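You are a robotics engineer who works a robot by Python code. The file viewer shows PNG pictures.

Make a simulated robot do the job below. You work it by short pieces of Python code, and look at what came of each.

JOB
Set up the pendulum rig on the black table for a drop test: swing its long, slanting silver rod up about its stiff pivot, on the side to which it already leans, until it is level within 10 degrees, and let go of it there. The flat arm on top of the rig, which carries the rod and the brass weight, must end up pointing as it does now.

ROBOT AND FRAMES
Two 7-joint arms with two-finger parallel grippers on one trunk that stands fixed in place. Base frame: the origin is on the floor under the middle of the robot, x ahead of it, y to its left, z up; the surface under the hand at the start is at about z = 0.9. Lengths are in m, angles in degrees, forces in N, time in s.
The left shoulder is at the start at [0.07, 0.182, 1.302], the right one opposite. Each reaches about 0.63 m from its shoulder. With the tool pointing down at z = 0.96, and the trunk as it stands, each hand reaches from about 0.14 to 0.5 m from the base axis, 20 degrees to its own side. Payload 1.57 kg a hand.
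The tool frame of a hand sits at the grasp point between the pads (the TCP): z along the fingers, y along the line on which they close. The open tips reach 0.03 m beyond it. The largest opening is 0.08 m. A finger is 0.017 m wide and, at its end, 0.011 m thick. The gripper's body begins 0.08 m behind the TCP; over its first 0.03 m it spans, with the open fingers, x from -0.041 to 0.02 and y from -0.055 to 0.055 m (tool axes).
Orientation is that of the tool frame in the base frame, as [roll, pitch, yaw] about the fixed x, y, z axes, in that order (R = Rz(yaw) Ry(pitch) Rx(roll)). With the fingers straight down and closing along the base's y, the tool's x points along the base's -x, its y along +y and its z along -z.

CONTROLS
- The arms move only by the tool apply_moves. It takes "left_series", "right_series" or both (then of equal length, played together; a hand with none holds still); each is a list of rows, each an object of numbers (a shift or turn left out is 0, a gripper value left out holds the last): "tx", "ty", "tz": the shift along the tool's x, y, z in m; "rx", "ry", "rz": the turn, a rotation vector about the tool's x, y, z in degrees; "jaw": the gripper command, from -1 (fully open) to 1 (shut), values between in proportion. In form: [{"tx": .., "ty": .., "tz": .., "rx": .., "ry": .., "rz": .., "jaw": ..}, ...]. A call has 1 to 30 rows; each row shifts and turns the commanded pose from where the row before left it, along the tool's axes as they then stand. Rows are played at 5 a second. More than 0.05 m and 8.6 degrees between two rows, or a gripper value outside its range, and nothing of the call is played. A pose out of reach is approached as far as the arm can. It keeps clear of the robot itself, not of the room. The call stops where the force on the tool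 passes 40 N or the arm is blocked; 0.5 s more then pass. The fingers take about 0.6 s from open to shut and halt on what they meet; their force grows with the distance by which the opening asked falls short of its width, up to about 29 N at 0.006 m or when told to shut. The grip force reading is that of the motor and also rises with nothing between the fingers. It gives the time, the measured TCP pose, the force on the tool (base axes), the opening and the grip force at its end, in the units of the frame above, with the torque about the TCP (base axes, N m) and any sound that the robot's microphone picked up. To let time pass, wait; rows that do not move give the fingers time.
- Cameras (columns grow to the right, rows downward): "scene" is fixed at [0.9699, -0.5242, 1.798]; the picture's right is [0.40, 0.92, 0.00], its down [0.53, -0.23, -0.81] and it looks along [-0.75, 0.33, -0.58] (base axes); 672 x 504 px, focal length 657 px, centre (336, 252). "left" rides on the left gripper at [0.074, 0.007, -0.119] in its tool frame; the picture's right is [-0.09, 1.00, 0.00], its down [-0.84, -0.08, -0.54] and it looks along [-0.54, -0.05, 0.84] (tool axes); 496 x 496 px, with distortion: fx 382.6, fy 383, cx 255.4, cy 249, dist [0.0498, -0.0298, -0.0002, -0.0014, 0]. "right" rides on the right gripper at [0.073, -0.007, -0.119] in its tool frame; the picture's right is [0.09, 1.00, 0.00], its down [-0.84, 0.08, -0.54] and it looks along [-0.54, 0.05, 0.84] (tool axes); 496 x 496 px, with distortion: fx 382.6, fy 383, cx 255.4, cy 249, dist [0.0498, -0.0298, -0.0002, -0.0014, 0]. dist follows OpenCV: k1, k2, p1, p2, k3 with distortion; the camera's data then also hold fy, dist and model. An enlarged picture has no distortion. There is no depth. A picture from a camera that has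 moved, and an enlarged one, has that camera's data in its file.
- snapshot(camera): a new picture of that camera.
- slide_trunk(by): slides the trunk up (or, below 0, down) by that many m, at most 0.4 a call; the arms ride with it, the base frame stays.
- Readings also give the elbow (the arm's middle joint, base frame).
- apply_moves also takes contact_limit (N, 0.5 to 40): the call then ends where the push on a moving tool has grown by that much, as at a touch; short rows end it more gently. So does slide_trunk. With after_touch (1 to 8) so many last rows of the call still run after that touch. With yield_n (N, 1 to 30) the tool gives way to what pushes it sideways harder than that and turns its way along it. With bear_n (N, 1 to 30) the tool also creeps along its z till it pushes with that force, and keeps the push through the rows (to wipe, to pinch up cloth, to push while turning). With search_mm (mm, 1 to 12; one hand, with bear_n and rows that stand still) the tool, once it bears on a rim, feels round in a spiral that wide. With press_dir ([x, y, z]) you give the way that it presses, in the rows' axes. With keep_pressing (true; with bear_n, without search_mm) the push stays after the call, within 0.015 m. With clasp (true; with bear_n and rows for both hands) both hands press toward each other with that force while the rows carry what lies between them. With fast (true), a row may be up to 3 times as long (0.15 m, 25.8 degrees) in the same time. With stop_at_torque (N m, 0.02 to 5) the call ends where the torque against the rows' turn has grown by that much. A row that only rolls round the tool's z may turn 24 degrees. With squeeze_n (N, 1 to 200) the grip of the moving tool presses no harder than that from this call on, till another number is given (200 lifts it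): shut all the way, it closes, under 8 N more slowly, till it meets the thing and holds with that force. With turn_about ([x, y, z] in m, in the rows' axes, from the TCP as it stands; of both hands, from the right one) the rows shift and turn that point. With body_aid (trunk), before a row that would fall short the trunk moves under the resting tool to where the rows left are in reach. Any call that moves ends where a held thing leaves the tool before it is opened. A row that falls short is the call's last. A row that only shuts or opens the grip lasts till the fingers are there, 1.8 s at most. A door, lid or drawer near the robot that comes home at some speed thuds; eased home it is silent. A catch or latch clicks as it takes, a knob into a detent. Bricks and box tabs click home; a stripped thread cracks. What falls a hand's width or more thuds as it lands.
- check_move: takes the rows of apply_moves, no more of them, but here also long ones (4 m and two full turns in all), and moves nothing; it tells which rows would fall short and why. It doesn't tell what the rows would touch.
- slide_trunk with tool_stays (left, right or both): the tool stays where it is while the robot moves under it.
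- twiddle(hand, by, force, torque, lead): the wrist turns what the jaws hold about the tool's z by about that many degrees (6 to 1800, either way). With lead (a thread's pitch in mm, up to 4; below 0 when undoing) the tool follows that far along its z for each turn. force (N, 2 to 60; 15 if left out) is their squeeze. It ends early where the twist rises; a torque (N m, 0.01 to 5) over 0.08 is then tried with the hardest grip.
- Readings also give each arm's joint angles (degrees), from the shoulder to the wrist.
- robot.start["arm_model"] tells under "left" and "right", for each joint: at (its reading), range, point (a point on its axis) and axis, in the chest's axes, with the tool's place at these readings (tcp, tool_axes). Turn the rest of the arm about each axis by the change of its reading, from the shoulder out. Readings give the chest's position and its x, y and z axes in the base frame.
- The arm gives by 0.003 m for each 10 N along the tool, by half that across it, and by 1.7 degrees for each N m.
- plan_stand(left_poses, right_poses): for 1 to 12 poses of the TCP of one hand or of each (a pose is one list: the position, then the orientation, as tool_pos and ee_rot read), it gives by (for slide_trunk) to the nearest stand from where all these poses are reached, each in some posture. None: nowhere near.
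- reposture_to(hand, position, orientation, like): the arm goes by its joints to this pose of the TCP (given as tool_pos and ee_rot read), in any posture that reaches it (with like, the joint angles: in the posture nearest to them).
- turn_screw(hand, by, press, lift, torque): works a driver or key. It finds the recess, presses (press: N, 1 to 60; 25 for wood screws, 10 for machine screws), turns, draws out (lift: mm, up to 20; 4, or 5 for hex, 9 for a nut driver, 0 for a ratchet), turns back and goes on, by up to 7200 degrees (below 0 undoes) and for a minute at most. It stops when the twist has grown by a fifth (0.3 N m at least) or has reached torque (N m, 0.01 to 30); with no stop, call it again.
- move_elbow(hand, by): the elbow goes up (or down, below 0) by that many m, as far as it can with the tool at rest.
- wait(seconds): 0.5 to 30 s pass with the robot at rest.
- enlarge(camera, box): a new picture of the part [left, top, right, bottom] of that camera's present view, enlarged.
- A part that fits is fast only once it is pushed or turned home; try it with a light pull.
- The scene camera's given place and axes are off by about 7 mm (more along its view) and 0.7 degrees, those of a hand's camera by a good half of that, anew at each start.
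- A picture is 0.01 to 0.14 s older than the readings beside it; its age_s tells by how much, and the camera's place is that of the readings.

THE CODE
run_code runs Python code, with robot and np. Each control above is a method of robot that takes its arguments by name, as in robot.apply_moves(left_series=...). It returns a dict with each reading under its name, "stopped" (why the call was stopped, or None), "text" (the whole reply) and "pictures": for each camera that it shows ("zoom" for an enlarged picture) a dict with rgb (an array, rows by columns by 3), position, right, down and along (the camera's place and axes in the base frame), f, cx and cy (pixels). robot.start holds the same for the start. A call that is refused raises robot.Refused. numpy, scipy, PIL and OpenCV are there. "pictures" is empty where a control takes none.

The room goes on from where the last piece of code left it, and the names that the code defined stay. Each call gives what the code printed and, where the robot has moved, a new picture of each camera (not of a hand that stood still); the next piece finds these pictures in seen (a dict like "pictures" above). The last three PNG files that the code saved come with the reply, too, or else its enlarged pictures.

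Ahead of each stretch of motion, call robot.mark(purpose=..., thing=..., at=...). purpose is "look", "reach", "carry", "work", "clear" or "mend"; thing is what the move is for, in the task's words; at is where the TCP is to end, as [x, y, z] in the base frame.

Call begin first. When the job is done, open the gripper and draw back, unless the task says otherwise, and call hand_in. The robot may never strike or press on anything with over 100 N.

Request:
begin()

```text
The code runs in /workdir/runs/start0.
t: 0.0
left_tool_pos: [0.3373, 0.1824, 1.3658]
left_ee_rot: [-180.0, -0.1, 180.0]
left_wrist_force: [0.6, -0.2, 0.0]
left_ft_torque: [0.02, 0.04, 0.0]
left_gripper_width: 0.08
left_gripper_force: 0.0
left_joint angles: [151.2, 27.1, -120.7, 64.1, -43.2, 115.2, -147.1]
left_elbow: [0.1778, 0.2592, 1.4756]
right_tool_pos: [0.2106, -0.3166, 1.402]
right_ee_rot: [-179.9, 0.0, -179.9]
right_wrist_force: [0.8, 0.9, -0.5]
right_ft_torque: [0.01, -0.01, 0.03]
right_gripper_width: 0.0802
right_gripper_force: 0.1
right_joint angles: [160.3, -13.4, 96.8, 73.6, 23.6, 115.1, 107.6]
right_elbow: [0.1436, -0.1551, 1.5061]
trunk travel left (down, up): [-0.94, 0.0]
chest position: [0.0025, -0.0006, 1.3024]
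chest axes: [[1.0, -0.0004, -0.0018], [0.0004, 1.0, 0.0002], [0.0018, -0.0002, 1.0]]
at 0 s; pictures: scene, right, left
```

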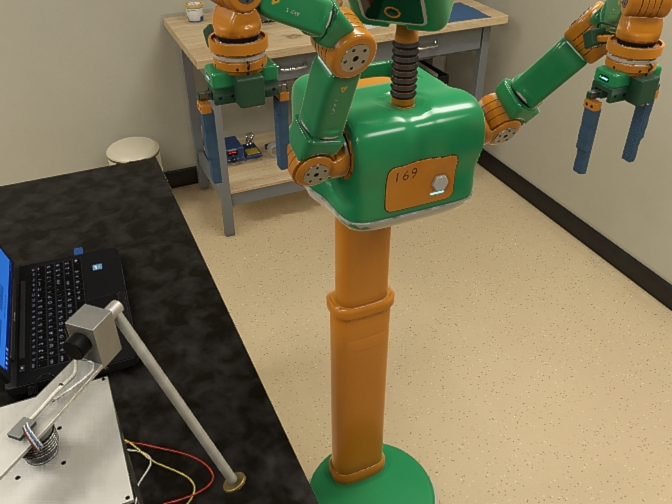

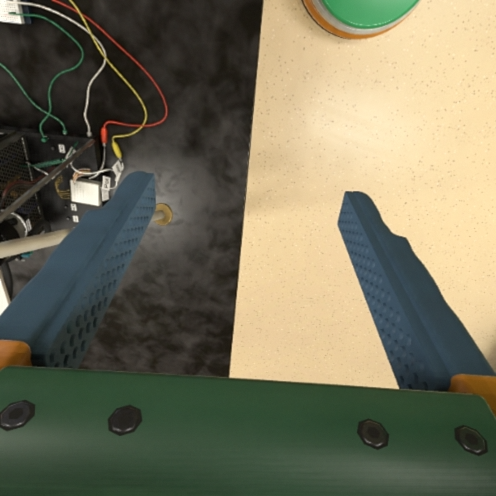

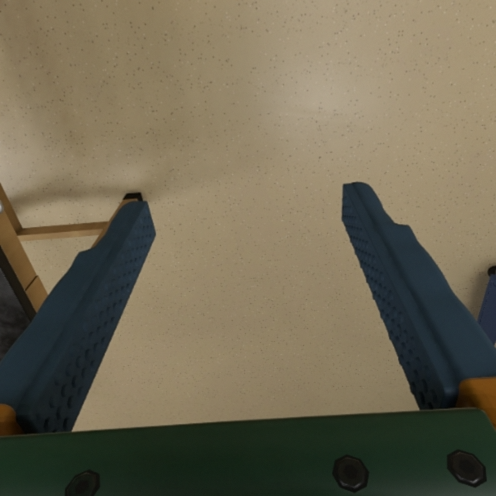

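```python
from PIL import Image
import json
s=robot.start
print(s.keys())
for k,v in s['pictures'].items():
    print(k,{a:(b if a!='rgb' else b.shape) for a,b in v.items()})
print(s['arm_model'])
z=robot.enlarge(camera='scene',box=[0,270,280,504])
print({a:(b if a!='rgb' else b.shape) for a,b in z['pictures']['zoom'].items()})
z2=robot.enlarge(camera='right',box=[0,100,220,320])
z3=robot.enlarge(camera='scene',box=[30,285,160,385])
```

```text
dict_keys(['stopped', 'text', 't', 'left_tool_pos', 'left_ee_rot', 'left_wrist_force', 'left_ft_torque', 'left_gripper_width', 'left_gripper_force', 'left_joint angles', 'left_elbow', 'right_tool_pos', 'right_ee_rot', 'right_wrist_force', 'right_ft_torque', 'right_gripper_width', 'right_gripper_force', 'right_joint angles', 'right_elbow', 'trunk travel left (down, up)', 'chest position', 'chest axes', 'pictures', 'arm_model'])
scene {'position': array([ 0.9699, -0.5242,  1.798 ]), 'right': array([0.4001, 0.9165, 0.    ]), 'down': array([ 0.5313, -0.2319, -0.8148]), 'along': array([-0.7468,  0.326 , -0.5797]), 'f': 657.1, 'cx': 336.0, 'cy': 252.0, 'age_s': 0.019, 'rgb': (504, 672, 3)}
right {'position': array([ 0.1365, -0.3235,  1.5199]), 'right': array([-0.091 ,  0.9959, -0.0022]), 'down': array([0.8369, 0.0777, 0.5419]), 'along': array([ 0.5399,  0.0475, -0.8405]), 'f': 382.6, 'cx': 255.4, 'cy': 249.0, 'fy': 383.0, 'dist': array([ 0.0498, -0.0298, -0.0002, -0.0014,  0.    ]), 'model': 'radial', 'age_s': 0.018, 'rgb': (496, 496, 3)}
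left {'position': array([0.2624, 0.187 , 1.4835]), 'right': array([ 9.370e-02,  9.956e-01, -6.000e-04]), 'down': array([ 0.8356, -0.0783,  0.5437]), 'along': array([ 0.5413, -0.0515, -0.8392]), 'f': 382.6, 'cx': 255.4, 'cy': 249.0, 'fy': 383.0, 'dist': array([ 0.0498, -0.0298, -0.0002, -0.0014,  0.    ]), 'model': 'radial', 'age_s': 0.046, 'rgb': (496, 496, 3)}
{'left': {'at': [151.17, 27.1, -120.68, 64.13, -43.2, 115.16, -147.15], 'range': [[-66.0, 170.0], [-23.0, 147.0], [-147.0, 147.0], [2.0, 144.0], [-164.0, 164.0], [-115.0, 115.0], [-172.0, 172.0]], 'point': [[0.0676, 0.13, -0.0001], [0.0676, 0.1823, -0.0001], [0.0957, 0.2121, 0.051], [0.1753, 0.2646, 0.1726], [0.2267, 0.2497, 0.215], [0.3307, 0.1825, 0.2739], [0.3309, 0.1824, 0.2189]], 'axis': [[0.0, -1.0, 0.0002], [-0.8769, 0.0001, 0.4806], [-0.4279, -0.4556, -0.7806], [0.6425, 0.4541, -0.6172], [-0.7587, 0.4901, -0.4292], [0.542, 0.8404, 0.0015], [-0.0045, 0.0011, 1.0]], 'slides': [False, False, False, False, False, False, False], 'tcp': [0.3316, 0.1822, 0.0639], 'tool_axes': [[-1.0, -0.0005, -0.0045], [-0.0005, 1.0, -0.0011], [0.0045, -0.0011, -1.0]]}, 'right': {'at': [160.29, -13.39, 96.79, 73.65, 23.58, 115.14, 107.58], 'range': [[-66.0, 170.0], [-23.0, 147.0], [-147.0, 147.0], [2.0, 144.0], [-164.0, 164.0], [-115.0, 115.0], [-172.0, 172.0]], 'point': [[0.0676, -0.1296, -0.0001], [0.0676, -0.1818, 0.0], [0.089, -0.1666, 0.06], [0.1431, -0.1528, 0.2041], [0.1666, -0.1973, 0.2502], [0.204, -0.3155, 0.3089], [0.2042, -0.3156, 0.2539]], 'axis': [[0.0, -1.0, 0.0002], [0.942, -0.0001, -0.3356], [0.3265, 0.2317, 0.9164], [0.9262, 0.115, -0.359], [0.2728, -0.8617, 0.4279], [0.953, 0.3031, 0.0028], [0.0037, -0.0024, -1.0]], 'slides': [False, False, False, False, False, False, False], 'tcp': [0.2047, -0.316, 0.0989], 'tool_axes':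 [[-1.0, -0.0011, -0.0037], [-0.0011, 1.0, -0.0024], [0.0037, -0.0024, -1.0]]}}
{'position': array([ 0.9699, -0.5242,  1.798 ]), 'right': array([0.4001, 0.9165, 0.    ]), 'down': array([ 0.5313, -0.2319, -0.8148]), 'along': array([-0.7468,  0.326 , -0.5797]), 'f': 1415.3, 'cx': 723.7, 'cy': -38.8, 'age_s': 0.019, 'rgb': (504, 672, 3)}
at 0 s; pictures: 002_zoom.png, 003_zoom.png, 004_zoom.png
```

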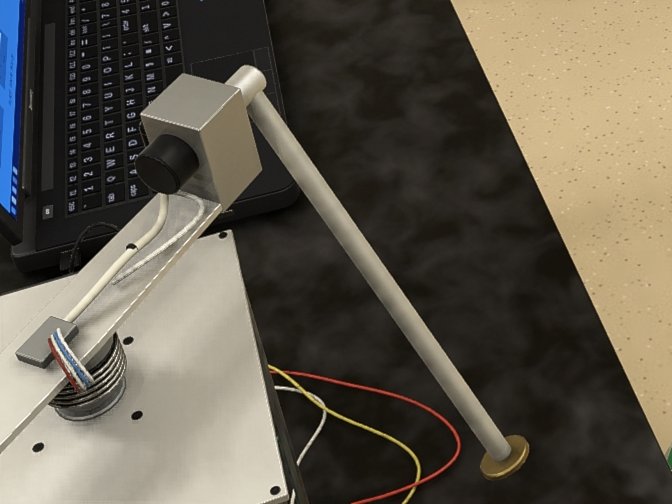

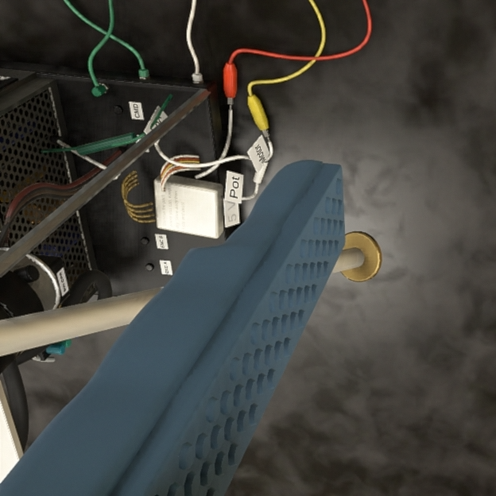

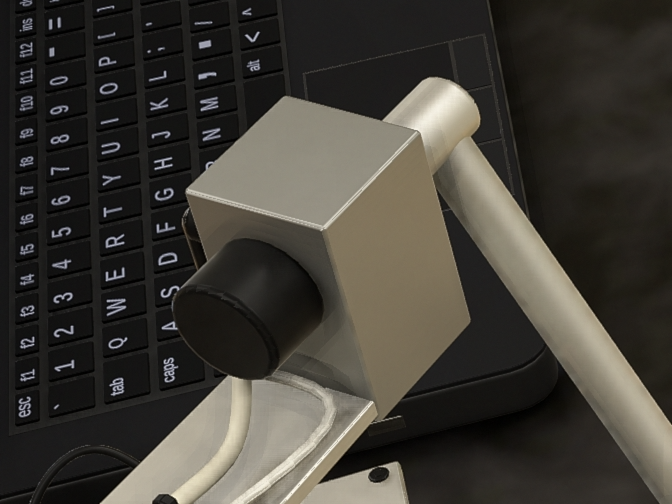

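```python
import cv2
def ray(c,u,v):
    if 'dist' in c and c.get('dist') is not None and np.any(c['dist']):
        K=np.array([[c['f'],0,c['cx']],[0,c.get('fy',c['f']),c['cy']],[0,0,1]])
        p=cv2.undistortPoints(np.array([[[u,v]]],float),K,np.array(c['dist']))[0,0]
    else:
        p=[(u-c['cx'])/c['f'],(v-c['cy'])/c.get('fy',c['f'])]
    d=np.array(c['right'])*p[0]+np.array(c['down'])*p[1]+np.array(c['along'])
    return np.array(c['position']),d/np.linalg.norm(d)
def tri(rays):
    A=np.zeros((3,3));b=np.zeros(3)
    for o,d in rays:
        M=np.eye(3)-np.outer(d,d);A+=M;b+=M@o
    p=np.linalg.solve(A,b)
    return p,[np.linalg.norm(np.cross(p-o,d)) for o,d in rays]
def proj(c,p):
    q=np.array(p)-c['position'];x,y,w=q@c['right'],q@c['down'],q@c['along']
    x/=w;y/=w
    if c.get('dist') is not None:
        k1,k2,p1,p2,k3=c['dist'];r2=x*x+y*y;k=1+k1*r2+k2*r2*r2
        x,y=x*k+2*p1*x*y+p2*(r2+2*x*x),y*k+p1*(r2+2*y*y)+2*p2*x*y
    return np.array([c['cx']+c['f']*x,c['cy']+c.get('fy',c['f'])*y])
def atz(r,h):
    o,d=r;return o+d*(h-o[2])/d[2]
Z1=z['pictures']['zoom'];Z2=z2['pictures']['zoom'];Z3=z3['pictures']['zoom']
print(tri([ray(Z1,505,457),ray(Z2,361,256)]))
# rod plane from right cam
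o,d1=ray(Z2,355,257);o,d2=ray(Z2,0,338)
n=np.cross(d1,d2);n/=np.linalg.norm(n)
o2,d=ray(Z1,247,88)
print('pivot approx',o2+d*((o-o2)@n)/(d@n))
z4=robot.enlarge(camera='scene',box=[0,370,150,504])
z5=robot.enlarge(camera='right',box=[0,180,140,320])
z6=robot.enlarge(camera='scene',box=[170,420,282,504])
```

```text
(array([ 0.40961827, -0.4332524 ,  1.02015186]), [np.float64(0.0018716024084366716), np.float64(0.0018716024084367395)])
pivot approx [ 0.31642318 -0.5269199   1.28655612]
at 0 s; pictures: 005_zoom.png, 006_zoom.png, 007_zoom.png
```

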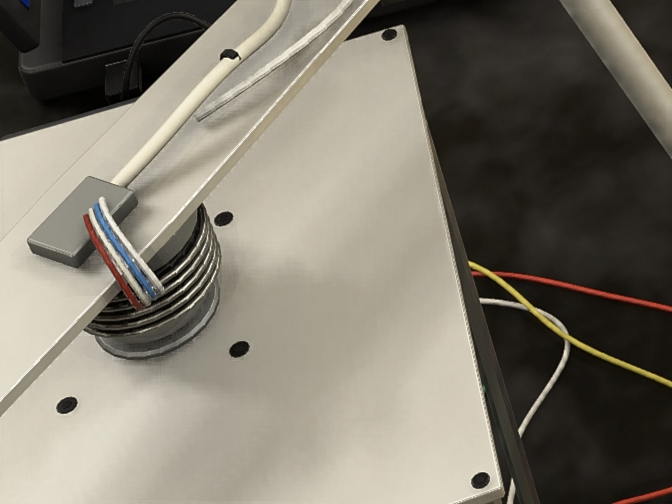

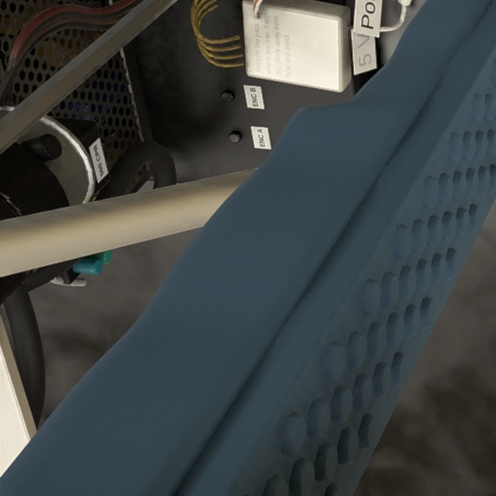

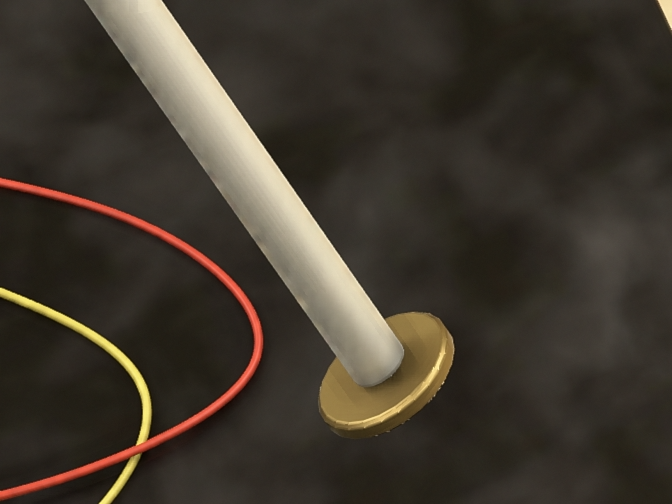

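```python
Z4=z4['pictures']['zoom'];Z5=z5['pictures']['zoom'];Z6=z6['pictures']['zoom']
def hdir(c,a,b,h=1.25):
    p=atz(ray(c,*a),h);q=atz(ray(c,*b),h);d=q-p
    return p.round(4),q.round(4),round(np.degrees(np.arctan2(d[1],d[0])),2),round(np.linalg.norm(d),4)
print('arm edge',hdir(Z4,(0,403),(366,0)))
print('arm edge lower',hdir(Z4,(0,416),(381,0)))
print('block top',hdir(Z3,(325,230),(418,131),1.3),hdir(Z3,(187,191),(286,97),1.3))
print('block top cross',hdir(Z3,(187,191),(325,230),1.3),hdir(Z3,(286,97),(418,131),1.3))
print('plate',hdir(Z4,(389,35),(480,481),1.2))
sc=s['pictures']['scene'];rc=s['pictures']['right']
for n_,im in (('sc',sc),('rc',rc)):
    Image.fromarray(im['rgb']).resize((im['rgb'].shape[1]*2,im['rgb'].shape[0]*2),Image.LANCZOS).save(n_+'.png')
print('table edge',hdir(sc,(157,160),(318,503),0.9))
print('table edge',hdir(rc,(263,0),(229,377),0.9))
```

```text
arm edge (array([ 0.479 , -0.6659,  1.25  ]), array([ 0.3685, -0.5609,  1.25  ]), np.float64(136.45), np.float64(0.1525))
arm edge lower (array([ 0.4832, -0.666 ,  1.25  ]), array([ 0.3703, -0.5567,  1.25  ]), np.float64(135.92), np.float64(0.1571))
block top (array([ 0.3586, -0.5543,  1.3   ]), array([ 0.3322, -0.5305,  1.3   ]), np.float64(137.92), np.float64(0.0355)) (array([ 0.3327, -0.5812,  1.3   ]), array([ 0.3074, -0.557 ,  1.3   ]), np.float64(136.23), np.float64(0.035))
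block top cross (array([ 0.3327, -0.5812,  1.3   ]), array([ 0.3586, -0.5543,  1.3   ]), np.float64(46.08), np.float64(0.0373)) (array([ 0.3074, -0.557 ,  1.3   ]), array([ 0.3322, -0.5305,  1.3   ]), np.float64(46.85), np.float64(0.0363))
plate (array([ 0.333 , -0.5593,  1.2   ]), array([ 0.5137, -0.559 ,  1.2   ]), np.float64(0.11), np.float64(0.1806))
table edge (array([-0.824 , -0.3144,  0.9   ]), array([ 0.4107, -0.3102,  0.9   ]), np.float64(0.19), np.float64(1.2347))
table edge (array([ 0.1378, -0.3142,  0.9   ]), array([ 0.9105, -0.3187,  0.9   ]), np.float64(-0.33), np.float64(0.7728))
at 0 s; pictures: sc.png, rc.png
```

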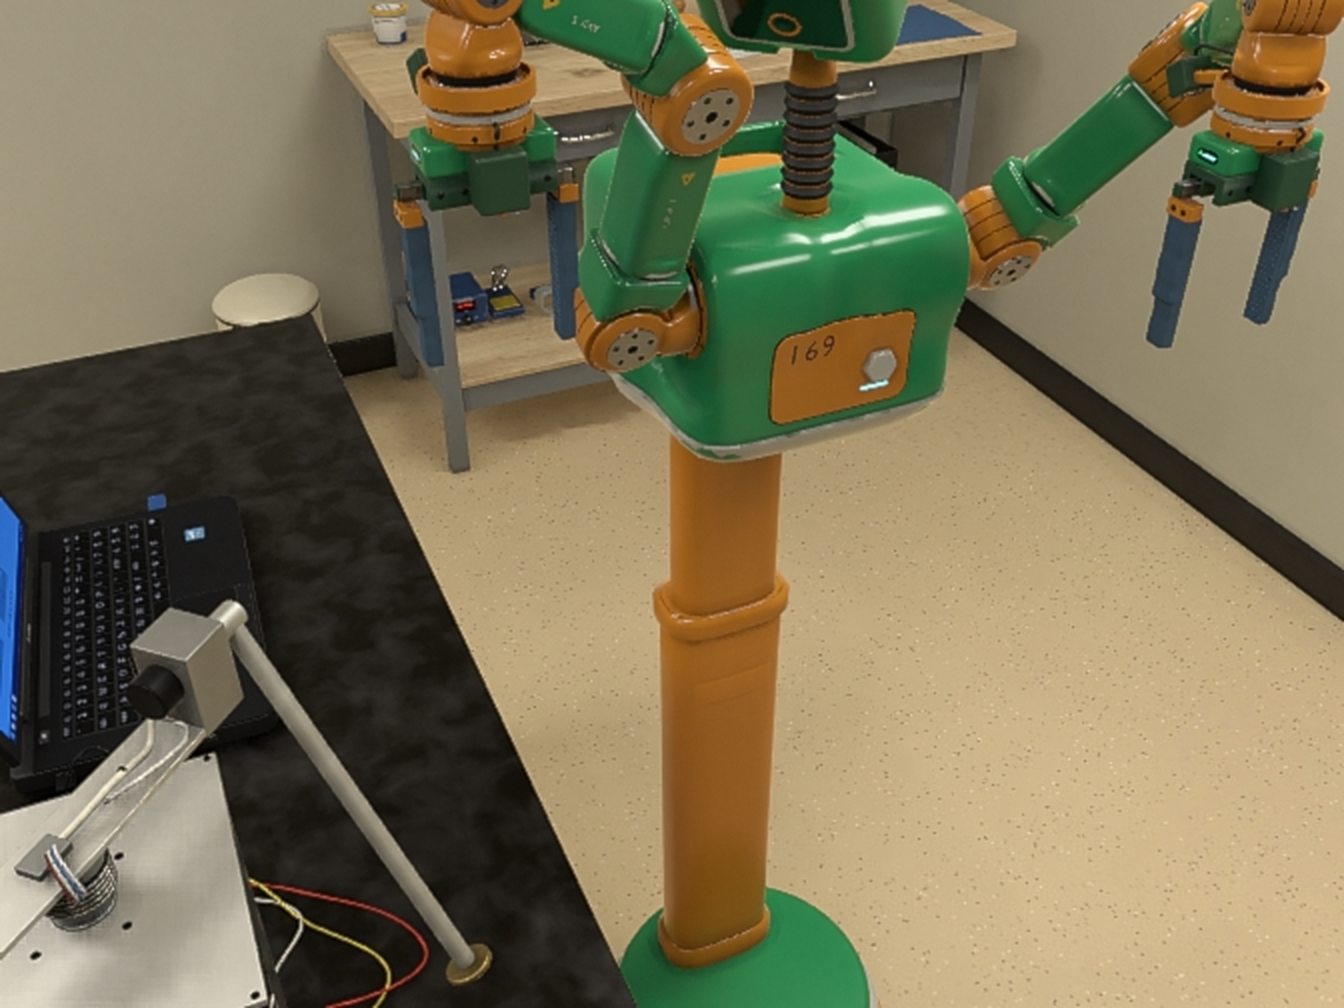

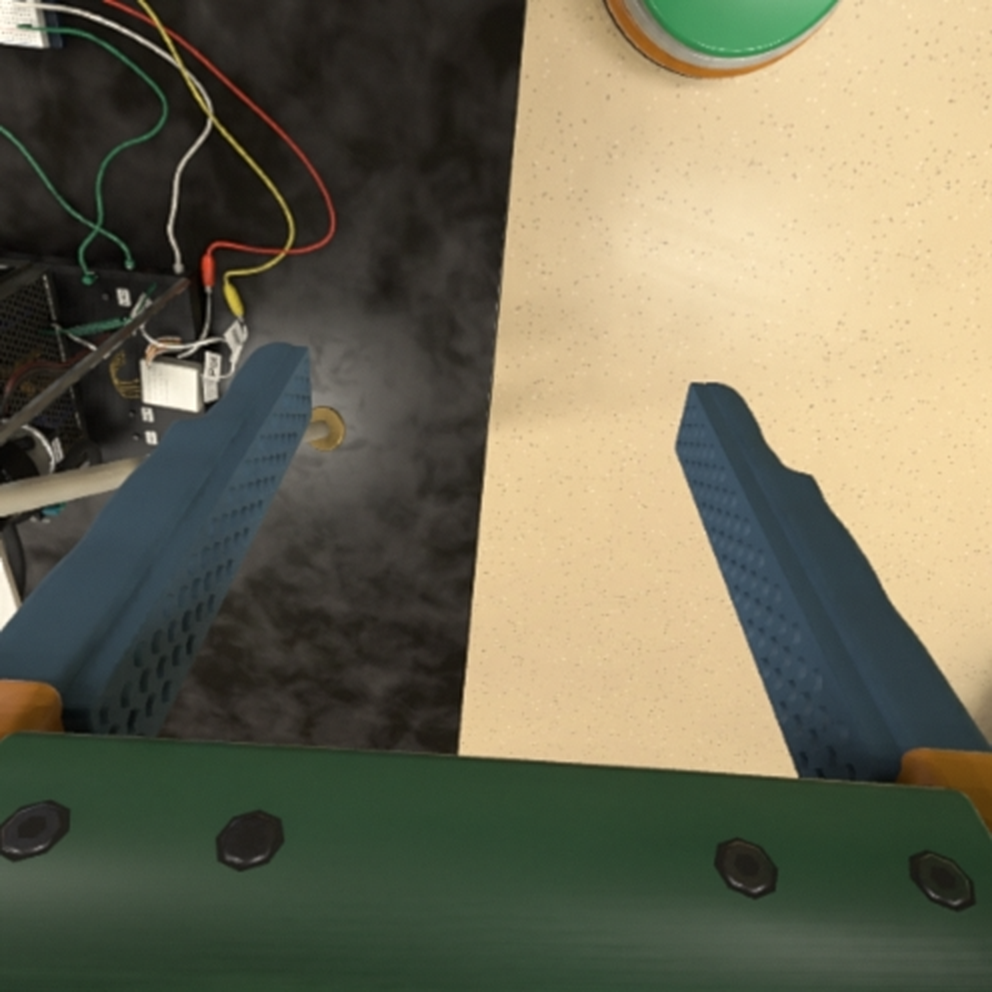

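```python
from scipy.spatial.transform import Rotation as Rot, Slerp
np.set_printoptions(precision=4,suppress=True)
def Rm(e): return Rot.from_euler('xyz',e,degrees=True).as_matrix()
def eul(R): return Rot.from_matrix(R).as_euler('xyz',degrees=True)
UP=np.array([0,0,1.])
psi=np.radians(136.3)
a=np.array([np.cos(psi),np.sin(psi),0]);h=np.array([np.sin(psi),-np.cos(psi),0])
D,_=tri([ray(Z6,372,360),ray(Z2,357,257)]);print('rod end',D,_)
o,d=ray(Z3,444,124);P=o+d*((D-o)@a)/(d@a);print('pivot',P)
v=D-P;th0=np.degrees(np.arctan2(v@h,-v[2]));print(np.linalg.norm(v),th0)
def gpose(th,rho,back=0,P_=None):
    P_=P if P_ is None else P_
    t=np.radians(th);u=np.sin(t)*h-np.cos(t)*UP
    zz=-a;R=np.column_stack([u,np.cross(zz,u),zz])
    return P_+rho*u-back*zz,R
def rows_from(p,R,poses,jaws=None):
    rows=[]
    for i,(q,S) in enumerate(poses):
        t=R.T@(q-p);r=Rot.from_matrix(R.T@S).as_rotvec(degrees=True)
        row=dict(tx=float(t[0]),ty=float(t[1]),tz=float(t[2]),rx=float(r[0]),ry=float(r[1]),rz=float(r[2]))
        if jaws is not None and jaws[i] is not None: row['jaw']=float(jaws[i])
        rows.append(row);p,R=q,S
    return rows
def line(p,R,q,S,n):
    sl=Slerp([0,1],Rot.from_matrix([R,S]))
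    return [(p+(q-p)*f,sl(f).as_matrix()) for f in np.linspace(0,1,n+1)[1:]]
p0=np.array(s['right_tool_pos']);R0=Rm(s['right_ee_rot'])
for rho in (0.16,0.22):
    pre=gpose(th0,rho,0.09);g=gpose(th0,rho)
    poses=line(p0,R0,*pre,14)+line(*pre,*g,3)+[gpose(t,rho) for t in np.linspace(th0,90,9)[1:]]+[gpose(90,rho,0.08)]
    r=robot.check_move(right_series=rows_from(p0,R0,poses))
    print(rho,pre[0],eul(pre[1]),r['text'])
```

```text
rod end [ 0.4081 -0.4354  1.0244] [np.float64(0.001370792154503166), np.float64(0.0013707921545028977)]
pivot [ 0.3228 -0.5246  1.2928]
0.2954091197878045 24.70542290159497
0.16 [ 0.304  -0.4141  1.1474] [90.     65.2946 46.3   ] right hand would fall short: row 3, 4, 5, 6, 7, 8, 9, 10, 11, 12, 13, 14, 15, 16, 17, 18, 19, 20, 21, 22, 23, 24, 25, 26 (row 3: the arm would meet the robot's body; short by 0.02 m and 7.0 degrees; the last pose is in reach with the trunk moved by -0.1 m; with body_aid the robot looks for a place from which the rows are in reach)
0.22 [ 0.3213 -0.396   1.0929] [90.     65.2946 46.3   ] right hand would fall short: row 2, 3, 4, 5, 6, 7, 8, 9, 10, 11, 12, 13, 14, 15, 16, 17, 18, 19, 20, 21, 22, 23, 24, 25, 26 (row 2: the arm would meet the robot's body; short by 0.008 m and 2.0 degrees; another posture of the arm reaches the last pose; with body_aid the robot looks for a place from which the rows are in reach)
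at 0 s; pictures: scene
```

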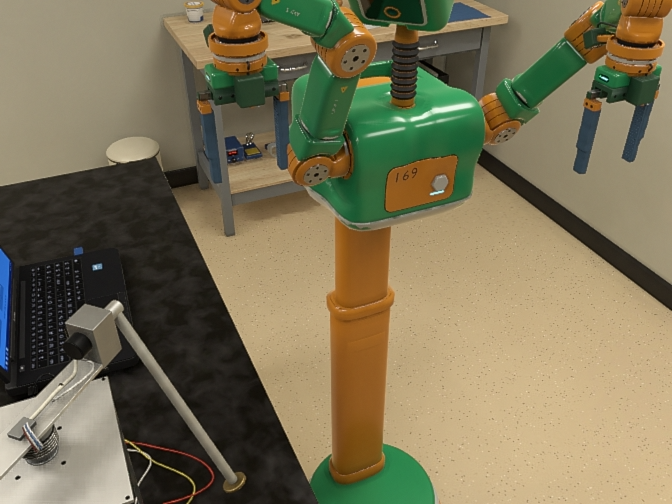

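```python
from scipy.optimize import least_squares
M=s['arm_model']['right']
q0=np.array(M['at']);lim=np.array(M['range']);pts=np.array(M['point']);axs=np.array(M['axis']);axs/=np.linalg.norm(axs,axis=1)[:,None]
Cp=np.array(s['chest position']);CA=np.array(s['chest axes']).T
TA=np.array(M['tool_axes']).T
def fk(q,dz=0,full=False):
    R=np.eye(3);t=np.zeros(3);J=[]
    for i in range(7):
        J.append(R@pts[i]+t)
        Ri=Rot.from_rotvec(axs[i]*np.radians(q[i]-q0[i])).as_matrix()
        t=t+R@(pts[i]-Ri@pts[i]);R=R@Ri
    c=Cp+np.array([0,0,dz])
    p=CA@(R@np.array(M['tcp'])+t)+c;S=CA@R@TA
    if full: return p,S,np.array([CA@j+c for j in J])
    return p,S
print(fk(q0,full=True))
def ik(p,R,qi,dz=0,w=1e-4):
    def f(q):
        pp,S=fk(q,dz)
        return np.r_[(pp-p)*10,Rot.from_matrix(R.T@S).as_rotvec(),w*(q-qi)]
    r=least_squares(f,np.clip(qi,lim[:,0]+1.01,lim[:,1]-1.01),bounds=(lim[:,0]+1,lim[:,1]-1))
    return r.x,np.linalg.norm(r.fun[:6])
rng=np.random.default_rng(0)
for dz in (0,):
  for name,(p,R) in dict(pre=gpose(th0,0.22,0.08),g=gpose(th0,0.22),end=gpose(90,0.22),out=gpose(90,0.22,0.06)).items():
    sols=[]
    for k in range(25):
        q,e=ik(p,R,rng.uniform(lim[:,0],lim[:,1]),dz,1e-5)
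        if e<2e-3: sols.append(q)
    print(name,dz)
    for q in sorted(sols,key=lambda q:np.abs(q-q0).max()): print(q.round(0),fk(q,dz,True)[2][3].round(3))
```

```text
(array([ 0.2073, -0.3167,  1.4009]), array([[-1.    , -0.0007,  0.0019],
       [-0.0007,  1.    , -0.0022],
       [-0.0019, -0.0022, -1.    ]]), array([[ 0.07  , -0.1302,  1.3022],
       [ 0.07  , -0.1824,  1.3022],
       [ 0.0915, -0.1672,  1.3622],
       [ 0.1459, -0.1535,  1.5062],
       [ 0.1695, -0.198 ,  1.5523],
       [ 0.2069, -0.3162,  1.6109],
       [ 0.207 , -0.3163,  1.5559]]))
pre 0
[  74.  -16.  146.  121. -125.   89.   79.] [ 0.27  -0.136  1.225]
[ -3.  72. -56. 121. 132.  99. -32.] [ 0.078 -0.385  1.217]
[-15. -22.  41. 121.  15.  -6.   3.] [ 0.033 -0.114  1.097]
[-26.  -5.  25. 121. -69. -20. 100.] [-0.008 -0.173  1.097]
[-23. -11.  30. 121. 117.  13. -91.] [ 0.004 -0.151  1.095]
[160. 114. 146. 121. -53. -92. 142.] [ 0.053 -0.377  1.201]
[  74.  -16.  146.  121.   55.  -89. -101.] [ 0.27  -0.136  1.225]
[   2.   73.  -62.  121.  -47. -100.  149.] [ 0.084 -0.386  1.22 ]
[  46.   74. -112.  121.  -38. -109.  159.] [ 0.123 -0.386  1.24 ]
[  67.   69. -137.  121.  149.  114.  -13.] [ 0.148 -0.381  1.251]
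[ -17.  -19.   37.  121.  154.    6. -133.] [ 0.024 -0.125  1.095]
g 0
[  0.  -6.  43. 103.  -4.  -9.  24.] [ 0.087 -0.174  1.083]
[ -3.  69. -38. 103. 136.  76. -33.] [ 0.082 -0.381  1.209]
[-15.  19.  18. 103. -61. -31. 107.] [ 0.039 -0.261  1.099]
[-19.  47.  -5. 103. 125.  58. -50.] [ 0.043 -0.342  1.153]
[-14.  18.  19. 103. 119.  30. -75.] [ 0.04  -0.256  1.098]
[ 48. -22. 102. 103.  58. -49. -84.] [ 0.223 -0.121  1.157]
[ 15.  74. -62. 103. -39. -82. 153.] [ 0.101 -0.386  1.227]
[ 18.  74. -65. 103. -39. -82. 154.] [ 0.103 -0.387  1.229]
[ 44.  75. -96. 103. -34. -87. 160.] [ 0.122 -0.388  1.244]
[  54.   74. -110.  103.  148.   88.  -17.] [ 0.13  -0.387  1.25 ]
[  75.   71. -135.  103.  -26.  -92.  169.] [ 0.15  -0.383  1.264]
[  79.   69. -141.  103.  156.   93.   -8.] [ 0.157 -0.381  1.268]
end 0
[ 47.  54. -39. 118. 163.  93. -23.] [ 0.185 -0.35   1.22 ]
[ 47.  54. -39. 118. 163.  93. -23.] [ 0.185 -0.35   1.22 ]
[ 37.  41. -21. 118. 155.  88. -38.] [ 0.188 -0.32   1.178]
[ 35.  36. -16. 118. 152.  85. -42.] [ 0.19  -0.306  1.166]
[ 34.  35. -15. 118. 151.  84. -44.] [ 0.19  -0.303  1.163]
[ 33.  29. -10. 118. 148.  81. -50.] [ 0.193 -0.283  1.151]
[ 40. -22.  28. 118. -39. -47.  81.] [ 0.219 -0.11   1.158]
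[ 40. -22.  28. 118. -39. -47.  81.] [ 0.219 -0.11   1.158]
[ 40. -22.  28. 118. -39. -47.  81.] [ 0.219 -0.11   1.158]
[ 40. -22.  28. 118. -39. -47.  81.] [ 0.219 -0.11   1.158]
[ 40. -22.  28. 118. -39. -47.  81.] [ 0.219 -0.11   1.158]
[ 40. -22.  28. 118. -39. -47.  81.] [ 0.219 -0.11   1.158]
[ 40. -22.  28. 118. -39. -47.  81.] [ 0.219 -0.11   1.158]
[ 36. -14.  20. 118. -41. -53.  91.] [ 0.214 -0.139  1.142]
[ 36. -12.  19. 118. -41. -54.  92.] [ 0.213 -0.144  1.14 ]
[ 31.  11.   3. 118. 142.  70. -66.] [ 0.201 -0.224  1.131]
[ 32.   9.   4. 118. 142.  69. -68.] [ 0.202 -0.217  1.13 ]
[ 37. -14.  21. 118. 139.  52. -90.] [ 0.215 -0.136  1.143]
[ 40.  46. -27. 118. -22. -90. 148.] [ 0.187 -0.334  1.194]
[ 67.  62. -65. 118.  -8. -96. 171.] [ 0.184 -0.366  1.264]
[ 67.  62. -65. 118.  -8. -96. 171.] [ 0.184 -0.366  1.264]
[ 132.   51. -146.  118.   16.  -94. -151.] [ 0.192 -0.345  1.386]
[ 104.   63. -109.  118.    3.  -97. -171.] [ 0.186 -0.367  1.323]
out 0
[ 31.  31. -20. 133. 144.  97. -49.] [ 0.187 -0.288  1.149]
[ 27. -22.  11. 133. -48. -57.  89.] [ 0.183 -0.105  1.131]
[ 26.   7.  -5. 133. 135.  80. -69.] [ 0.184 -0.206  1.116]
[ 25.  -5.   2. 133. 132.  71. -78.] [ 0.183 -0.163  1.115]
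[ -38.  146.   22.  133. -148.  102.   49.] [ 0.2   -0.298  1.437]
[ -38.  146.   22.  133. -148.  102.   49.] [ 0.2   -0.298  1.437]
[ 27. -22.  11. 133. 132.  57. -91.] [ 0.183 -0.105  1.131]
[  36.   40.  -28.  133.  -31. -103.  140.] [ 0.188 -0.315  1.173]
[ 126.   52. -134.  133. -163.  112.   27.] [ 0.198 -0.346  1.375]
[ 126.   52. -134.  133. -163.  112.   27.] [ 0.198 -0.346  1.375]
[ -38.  146.   22.  133.   32. -102. -131.] [ 0.2   -0.298  1.437]
[ -38.  146.   22.  133.   32. -102. -131.] [ 0.2   -0.298  1.437]
[ -38.  146.   22.  133.   32. -102. -131.] [ 0.2   -0.298  1.437]
[ 134.   46. -145.  133. -157.  109.   36.] [ 0.199 -0.33   1.401]
[ 135.   45. -146.  133. -156.  109.   37.] [ 0.199 -0.329  1.403]
[ 135.   45. -146.  133.   24. -109. -144.] [ 0.199 -0.329  1.403]
[ 115.   57. -122.  133.   11. -114. -162.] [ 0.197 -0.356  1.349]
[ 115.   57. -122.  133.   11. -114. -162.] [ 0.197 -0.356  1.349]
[ 115.   57. -122.  133.   11. -114. -162.] [ 0.197 -0.356  1.349]
[ 115.   57. -122.  133.   11. -114. -162.] [ 0.197 -0.356  1.349]
at 0 s; pictures: none, as the robot has not moved
```

```python
def gpose(th,rho,back=0,beta=0):
    t=np.radians(th);u=np.sin(t)*h-np.cos(t)*UP;tt=np.cos(t)*h+np.sin(t)*UP
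    b=np.radians(beta);zz=-a*np.cos(b)-tt*np.sin(b)
    R=np.column_stack([u,np.cross(zz,u),zz])
    return P+rho*u-back*zz,R
def chain(poses,qi,dz=0):
    out=[]
    for p,R in poses:
        qi,e=ik(p,R,qi,dz,2e-4);out.append((qi,e))
    return out
for beta in (0,15,30,45):
  for qi in ([20,15,20,100,-30,-30,90],):
    rho=0.22
    poses=[gpose(th0,rho,0.08,beta),gpose(th0,rho,0,beta)]+[gpose(t,rho,0,beta) for t in np.linspace(th0,90,5)[1:]]+[gpose(90,rho,0.07,beta)]
    ch=chain(poses,np.array(qi,float))
    print('beta',beta)
    for q,e in ch: print('  ',q.round(0),round(e,4),fk(q,0,True)[2][3].round(3))
    qt=ch[0][0]
    path=[fk(q0+(qt-q0)*f) for f in np.linspace(0,1,9)]
    print('  path',[p.round(2).tolist() for p,_ in path])
```

```text
beta 0
   [-21. -15.  33. 121. -54. -10.  78.] 0.0003 [ 0.012 -0.139  1.095]
   [ -7.   3.  33. 103. -48. -15.  78.] 0.0001 [ 0.063 -0.205  1.084]
   [  2.  -3.  27. 108. -44. -24.  79.] 0.0001 [ 0.096 -0.181  1.084]
   [ 12.  -9.  24. 113. -41. -32.  80.] 0.0001 [ 0.135 -0.158  1.094]
   [ 24. -14.  23. 116. -40. -41.  83.] 0.0001 [ 0.176 -0.138  1.115]
   [ 38. -17.  24. 118. -40. -50.  86.] 0.0001 [ 0.216 -0.126  1.148]
   [ 25. -22.   8. 135. -50. -59.  90.] 0.0001 [ 0.177 -0.104  1.127]
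  path [[0.21, -0.32, 1.4], [0.19, -0.38, 1.36], [0.16, -0.42, 1.37], [0.17, -0.44, 1.41], [0.23, -0.45, 1.43], [0.31, -0.44, 1.4], [0.38, -0.42, 1.32], [0.38, -0.41, 1.2], [0.33, -0.4, 1.09]]
beta 15
   [-14.  -7.  14. 122. -67. -47.  83.] 0.0001 [ 0.039 -0.162  1.086]
   [ -1.   6.  21. 104. -57. -43.  84.] 0.0 [ 0.085 -0.214  1.085]
   [  9.   0.  18. 109. -51. -51.  83.] 0.0001 [ 0.125 -0.19   1.09 ]
   [ 21.  -5.  16. 112. -47. -60.  82.] 0.0001 [ 0.167 -0.17   1.106]
   [ 34.  -9.  17. 114. -44. -68.  83.] 0.0001 [ 0.21  -0.156  1.135]
   [ 49. -11.  20. 114. -42. -77.  86.] 0.0001 [ 0.248 -0.15   1.177]
   [ 47. -19.  10. 130. -53. -88.  80.] 0.0 [ 0.238 -0.116  1.177]
  path [[0.21, -0.32, 1.4], [0.17, -0.4, 1.37], [0.14, -0.45, 1.41], [0.17, -0.46, 1.48], [0.27, -0.45, 1.51], [0.38, -0.43, 1.46], [0.44, -0.42, 1.34], [0.42, -0.4, 1.21], [0.34, -0.39, 1.1]]
beta 30
   [  4.  -9.   9. 113. -75. -68.  78.] 0.0001 [ 0.108 -0.152  1.088]
   [ 11.   3.  18.  97. -64. -60.  81.] 0.0 [ 0.133 -0.2    1.093]
   [ 22.  -3.  17. 102. -59. -68.  79.] 0.0001 [ 0.173 -0.176  1.108]
   [ 35.  -8.  18. 104. -55. -76.  78.] 0.0001 [ 0.213 -0.159  1.137]
   [ 50. -10.  20. 105. -51. -84.  79.] 0.0001 [ 0.248 -0.151  1.178]
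   [ 65. -10.  25. 104. -48. -91.  81.] 0.0001 [ 0.275 -0.152  1.228]
   [  68.  -16.   17.  115.  -58. -104.   75.] 0.0 [ 0.275 -0.127  1.244]
  path [[0.21, -0.32, 1.4], [0.17, -0.41, 1.39], [0.14, -0.46, 1.45], [0.19, -0.47, 1.53], [0.31, -0.46, 1.55], [0.42, -0.43, 1.48], [0.48, -0.41, 1.35], [0.45, -0.4, 1.21], [0.36, -0.38, 1.11]]
beta 45
   [ 24.  -8.   8.  93. -80. -86.  80.] 0.0002 [ 0.177 -0.155  1.112]
   [ 25.   3.  17.  83. -71. -76.  84.] 0.0 [ 0.182 -0.199  1.114]
   [ 37.  -3.  18.  87. -66. -82.  81.] 0.0 [ 0.218 -0.178  1.14 ]
   [ 50.  -7.  20.  89. -61. -89.  79.] 0.0 [ 0.25  -0.165  1.178]
   [ 64.  -8.  24.  88. -57. -96.  79.] 0.0 [ 0.275 -0.162  1.225]
   [  79.   -6.   29.   86.  -52. -102.   81.] 0.0001 [ 0.288 -0.17   1.279]
   [  86.  -10.   23.   91.  -60. -114.   77.] 0.0 [ 0.288 -0.154  1.307]
  path [[0.21, -0.32, 1.4], [0.17, -0.42, 1.41], [0.16, -0.48, 1.49], [0.22, -0.48, 1.58], [0.36, -0.46, 1.59], [0.48, -0.43, 1.5], [0.53, -0.41, 1.35], [0.49, -0.4, 1.21], [0.38, -0.38, 1.12]]
at 0 s; pictures: none, as the robot has not moved
```

```python
import time
def bez(p,R,c,q,S,n,pw=1.0):
    sl=Slerp([0,1],Rot.from_matrix([R,S]));out=[]
    for f in np.linspace(0,1,n+1)[1:]:
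        out.append(((1-f)**2*p+2*f*(1-f)*np.array(c)+f*f*q,sl(f**pw).as_matrix()))
    return out
t0=time.time()
for beta in (15,30):
  for c in ([0.42,-0.30,1.38],[0.40,-0.36,1.35],[0.48,-0.30,1.35],[0.36,-0.40,1.40],[0.45,-0.22,1.35]):
    rho=0.22
    pre=gpose(th0,rho,0.08,beta);g=gpose(th0,rho,0,beta)
    poses=bez(p0,R0,c,*pre,18)+line(*pre,*g,2)+[gpose(t,rho,0,beta) for t in np.linspace(th0,90,9)[1:]]+[gpose(90,rho,0.06,beta)]
    r=robot.check_move(right_series=rows_from(p0,R0,poses))
    print(beta,c,r['text'])
print(time.time()-t0, r.keys())
```

```text
15 [0.42, -0.3, 1.38] right hand would fall short: row 4, 5, 6, 7, 8, 9, 10, 11, 12, 13, 14, 15, 16, 17, 18, 19, 20, 21, 22, 23, 24, 25, 26, 27, 28, 29 (row 4: the arm would meet the robot's body; short by 0.01 m and 3.0 degrees; another posture of the arm reaches the last pose; with body_aid the robot looks for a place from which the rows are in reach)
15 [0.4, -0.36, 1.35] right hand would fall short: row 5, 6, 7, 8, 9, 10, 11, 12, 13, 14, 15, 16, 17, 18, 19, 20, 21, 22, 23, 24, 25, 26, 27, 28, 29 (row 5: the arm would meet the robot's body; short by 0.007 m and 2.0 degrees; another posture of the arm reaches the last pose; with body_aid the robot looks for a place from which the rows are in reach)
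15 [0.48, -0.3, 1.35] right hand would fall short: row 4, 5, 6, 7, 8, 9, 10, 11, 12, 13, 14, 15, 16, 17, 18, 19, 20, 21, 22, 23, 24, 25, 26, 27, 28, 29 (row 4: the arm would meet the robot's body; short by 0.009 m and 2.0 degrees; another posture of the arm reaches the last pose; with body_aid the robot looks for a place from which the rows are in reach)
15 [0.36, -0.4, 1.4] right hand would fall short: row 7, 8, 9, 10, 11, 12, 13, 14, 15, 16, 17, 18, 19, 20, 21, 22, 23, 24, 25, 26, 27, 28, 29 (row 7: the arm would meet the robot's body; short by 0.007 m and 3.0 degrees; another posture of the arm reaches the last pose; with body_aid the robot looks for a place from which the rows are in reach)
15 [0.45, -0.22, 1.35] right hand would fall short: row 3, 4, 5, 6, 7, 8, 9, 10, 11, 12, 13, 14, 15, 16, 17, 18, 19, 20, 21, 22, 23, 24, 25, 26, 27, 28, 29 (row 3: the arm would meet the robot's body; short by 0.023 m and 6.0 degrees; another posture of the arm reaches the last pose; with body_aid the robot looks for a place from which the rows are in reach)
30 [0.42, -0.3, 1.38] right hand would fall short: row 4, 5, 6, 7, 8, 9, 10, 11, 12, 13, 14, 15, 16, 17, 18, 19, 20, 21, 22, 23, 24, 25, 26, 27, 28, 29 (row 4: the arm would meet the robot's body; short by 0.02 m and 6.0 degrees; another posture of the arm reaches the last pose; with body_aid the robot looks for a place from which the rows are in reach)
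30 [0.4, -0.36, 1.35] right hand would fall short: row 5, 6, 7, 8, 9, 10, 11, 12, 13, 14, 15, 16, 17, 18, 19, 20, 21, 22, 23, 24, 25, 26, 27, 28, 29 (row 5: the arm would meet the robot's body; short by 0.02 m and 6.0 degrees; another posture of the arm reaches the last pose; with body_aid the robot looks for a place from which the rows are in reach)
30 [0.48, -0.3, 1.35] right hand would fall short: row 4, 5, 6, 7, 8, 9, 10, 11, 12, 13, 14, 15, 16, 17, 18, 19, 20, 21, 22, 23, 24, 25, 26, 27, 28, 29 (row 4: the arm would meet the robot's body; short by 0.023 m and 6.0 degrees; another posture of the arm reaches the last pose; with body_aid the robot looks for a place from which the rows are in reach)
30 [0.36, -0.4, 1.4] right hand would fall short: row 6, 7, 8, 9, 10, 11, 12, 13, 14, 15, 16, 17, 18, 19, 20, 21, 22, 23, 24, 25, 26, 27, 28, 29 (row 6: the arm would meet the robot's body; short by 0.008 m and 3.0 degrees; another posture of the arm reaches the last pose; with body_aid the robot looks for a place from which the rows are in reach)
30 [0.45, -0.22, 1.35] right hand would fall short: row 3, 4, 5, 6, 7, 8, 9, 10, 11, 12, 13, 14, 15, 16, 17, 18, 19, 20, 21, 22, 23, 24, 25, 26, 27, 28, 29 (row 3: the arm would meet the robot's body; short by 0.022 m and 6.0 degrees; another posture of the arm reaches the last pose; with body_aid the robot looks for a place from which the rows are in reach)
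7.872437000274658 dict_keys(['stopped', 'text', 'right hand would fall short', 'pictures'])
at 0 s; pictures: scene
```

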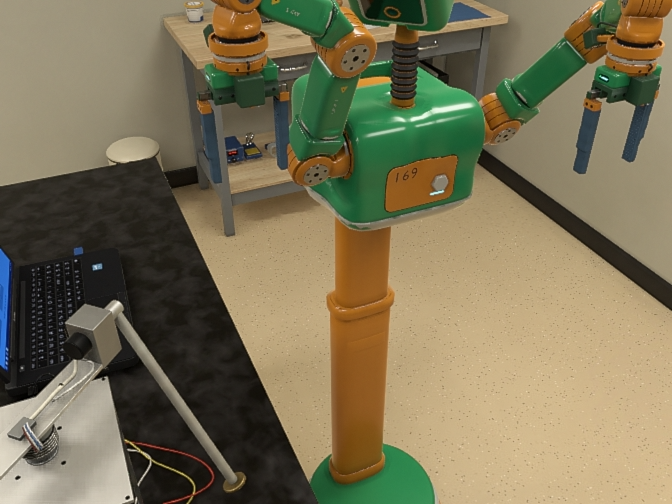

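```python
def segd(p,A,B):
    t=np.clip((p-A)@(B-A)/((B-A)@(B-A)),0,1);return np.linalg.norm(p-A-t*(B-A))
def handpts(p,R):
    L=[[0,sy*0.051,zz] for sy in(-1,1) for zz in (0.03,0,-0.04,-0.08)]+[[x,sy*0.055,-0.09] for x in(-0.041,0.02) for sy in(-1,1)]+[[0.09,0,-0.12],[0,0,-0.15],[0,0,-0.21]]
    return [p+R@np.array(l) for l in L]
def clear(p,R):
    return min(min(segd(x,P,D)-0.008,segd(x,P+0.015*a,P-0.3*a)-0.04) for x in handpts(p,R))
for beta in (0,15,30):
    rho=0.22
    pre=gpose(th0,rho,0.08,beta);g=gpose(th0,rho,0,beta)
    for qi in ([20,15,20,100,-30,-30,90],[0,40,-10,110,-40,-70,120],[60,-10,100,110,30,-60,-60],[60,60,-100,110,150,100,0],[0,10,10,110,110,60,-80],[60,-10,100,110,-100,80,90]):
        qt,e=ik(*pre,np.array(qi,float),0,2e-4)
        path=[fk(q0+(qt-q0)*f) for f in np.linspace(0,1,25)]
        L=sum(np.linalg.norm(path[i+1][0]-path[i][0]) for i in range(24))
        A=sum(np.degrees(Rot.from_matrix(path[i][1].T@path[i+1][1]).magnitude()) for i in range(24))
        cl=min(clear(*x) for x in path)
        r=robot.check_move(right_series=rows_from(p0,R0,path[1:]+[g,gpose(45,rho,0,beta),gpose(68,rho,0,beta),gpose(90,rho,0,beta),gpose(90,rho,0.06,beta)]))
        print(beta,qt.round(0),round(e,4),'len',round(L,2),'ang',round(A),'clear',round(cl,3),r['text'][:230])
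```

```text
0 [-21. -15.  33. 121. -54. -10.  78.] 0.0003 len 0.69 ang 275 clear 0.003 right hand would fall short: row 28, 29 (row 28: the arm would meet the robot's body; short by 0.083 m and 22.0 degrees; another posture of the arm reaches the last pose; with body_aid the robot looks for a place from which the ro
0 [-33.  48. -10. 121. -62. -74. 131.] 0.0002 len 1.13 ang 301 clear 0.013 every row is in reach
0 [ 69. -22. 139. 121.  59. -82. -96.] 0.0003 len 0.49 ang 282 clear -0.004 right hand would fall short: row 28, 29 (row 28: the arm would meet the robot's body; short by 0.083 m and 22.0 degrees; another posture of the arm reaches the last pose; with body_aid the robot looks for a place from which the ro
0 [  49.   73. -116.  121.  143.  110.  -20.] 0.0001 len 0.98 ang 319 clear 0.026 right hand would fall short: row 21 (row 21: the arm would meet the robot's body; short by 0.058 m and 17.0 degrees; another posture of the arm reaches the last pose; with body_aid the robot looks for a place from which the rows a
0 [-33.  15.  12. 121. 109.  42. -65.] 0.0002 len 0.62 ang 256 clear -0.031 right hand would fall short: row 28, 29 (row 28: the arm would meet the robot's body; short by 0.073 m and 20.0 degrees; another posture of the arm reaches the last pose; with body_aid the robot looks for a place from which the ro
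0 [  69.  -22.  139.  121. -121.   82.   84.] 0.0002 len 0.58 ang 260 clear 0.01 right hand would fall short: row 28, 29 (row 28: the arm would meet the robot's body; short by 0.083 m and 22.0 degrees; another posture of the arm reaches the last pose; with body_aid the robot looks for a place from which the ro
15 [-14.  -7.  14. 122. -67. -47.  83.] 0.0001 len 0.88 ang 290 clear 0.021 every row is in reach
15 [-13.  37. -16. 122. -53. -89. 108.] 0.0001 len 1.17 ang 307 clear 0.016 every row is in reach
15 [  86.  -22.  146.  125.   52.  -73. -105.] 0.161 len 0.45 ang 281 clear 0.001 right hand would fall short: row 27, 28, 29 (row 27: the arm would meet the robot's body; short by 0.034 m and 9.0 degrees; another posture of the arm reaches the last pose; with body_aid the robot looks for a place from which the
15 [ 25.  64. -70. 122. 151. 114. -43.] 0.0009 len 0.76 ang 294 clear 0.027 right hand would fall short: row 13, 14, 18, 19, 20, 21, 22, 23, 24, 25, 26, 27, 28, 29 (row 13: the arm would meet the robot's body; short by 0.016 m and 10.0 degrees; another posture of the arm reaches the last pose; with body_a
15 [-16.   7.   5. 122. 116.  61. -89.] 0.0001 len 0.52 ang 256 clear -0.016 right hand would fall short: row 23, 24, 27, 28, 29 (row 23: joint 2, 3 at its end (1 is at the shoulder); short by 0.01 m and 4.0 degrees; another posture of the arm reaches the last pose; with body_aid the robot looks for a plac
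15 [  86.  -22.  146.  125. -128.   73.   75.] 0.1607 len 0.6 ang 261 clear -0.004 right hand would fall short: row 27, 28, 29 (row 27: the arm would meet the robot's body; short by 0.034 m and 9.0 degrees; another posture of the arm reaches the last pose; with body_aid the robot looks for a place from which the
30 [  4.  -9.   9. 113. -75. -68.  78.] 0.0001 len 0.98 ang 301 clear 0.026 every row is in reach
30 [   7.   26.  -20.  113.  -52. -103.   95.] 0.0001 len 1.21 ang 316 clear 0.026 every row is in reach
30 [ 104.  -22.  146.  126.   39.  -49. -111.] 0.3601 len 0.4 ang 276 clear -0.006 right hand would fall short: row 18, 27, 28, 29 (row 18: the arm would meet the robot's body; short by 0.004 m and 4.0 degrees; another posture of the arm reaches the last pose; with body_aid the robot looks for a place from which
30 [ 15.  39. -35. 113. 141. 114. -73.] 0.0006 len 0.53 ang 267 clear -0.025 right hand would fall short: row 17, 21, 22, 23, 24, 25, 27, 28, 29 (row 17: the arm would meet the robot's body; short by 0.01 m and 8.0 degrees; another posture of the arm reaches the last pose; with body_aid the robot looks for
30 [   3.   -2.    4.  113.  109.   75. -100.] 0.0001 len 0.43 ang 254 clear -0.004 right hand would fall short: row 22, 23, 24, 27, 28, 29 (row 22: joint 2, 3 at its end (1 is at the shoulder); short by 0.015 m and 7.0 degrees; another posture of the arm reaches the last pose; with body_aid the robot looks for a
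30 [ 104.  -22.  146.  126. -141.   49.   69.] 0.3599 len 0.67 ang 269 clear -0.005 right hand would fall short: row 27, 28, 29 (row 27: the arm would meet the robot's body; short by 0.04 m and 11.0 degrees; another posture of the arm reaches the last pose; with body_aid the robot looks for a place from which the
at 0 s; pictures: scene
```

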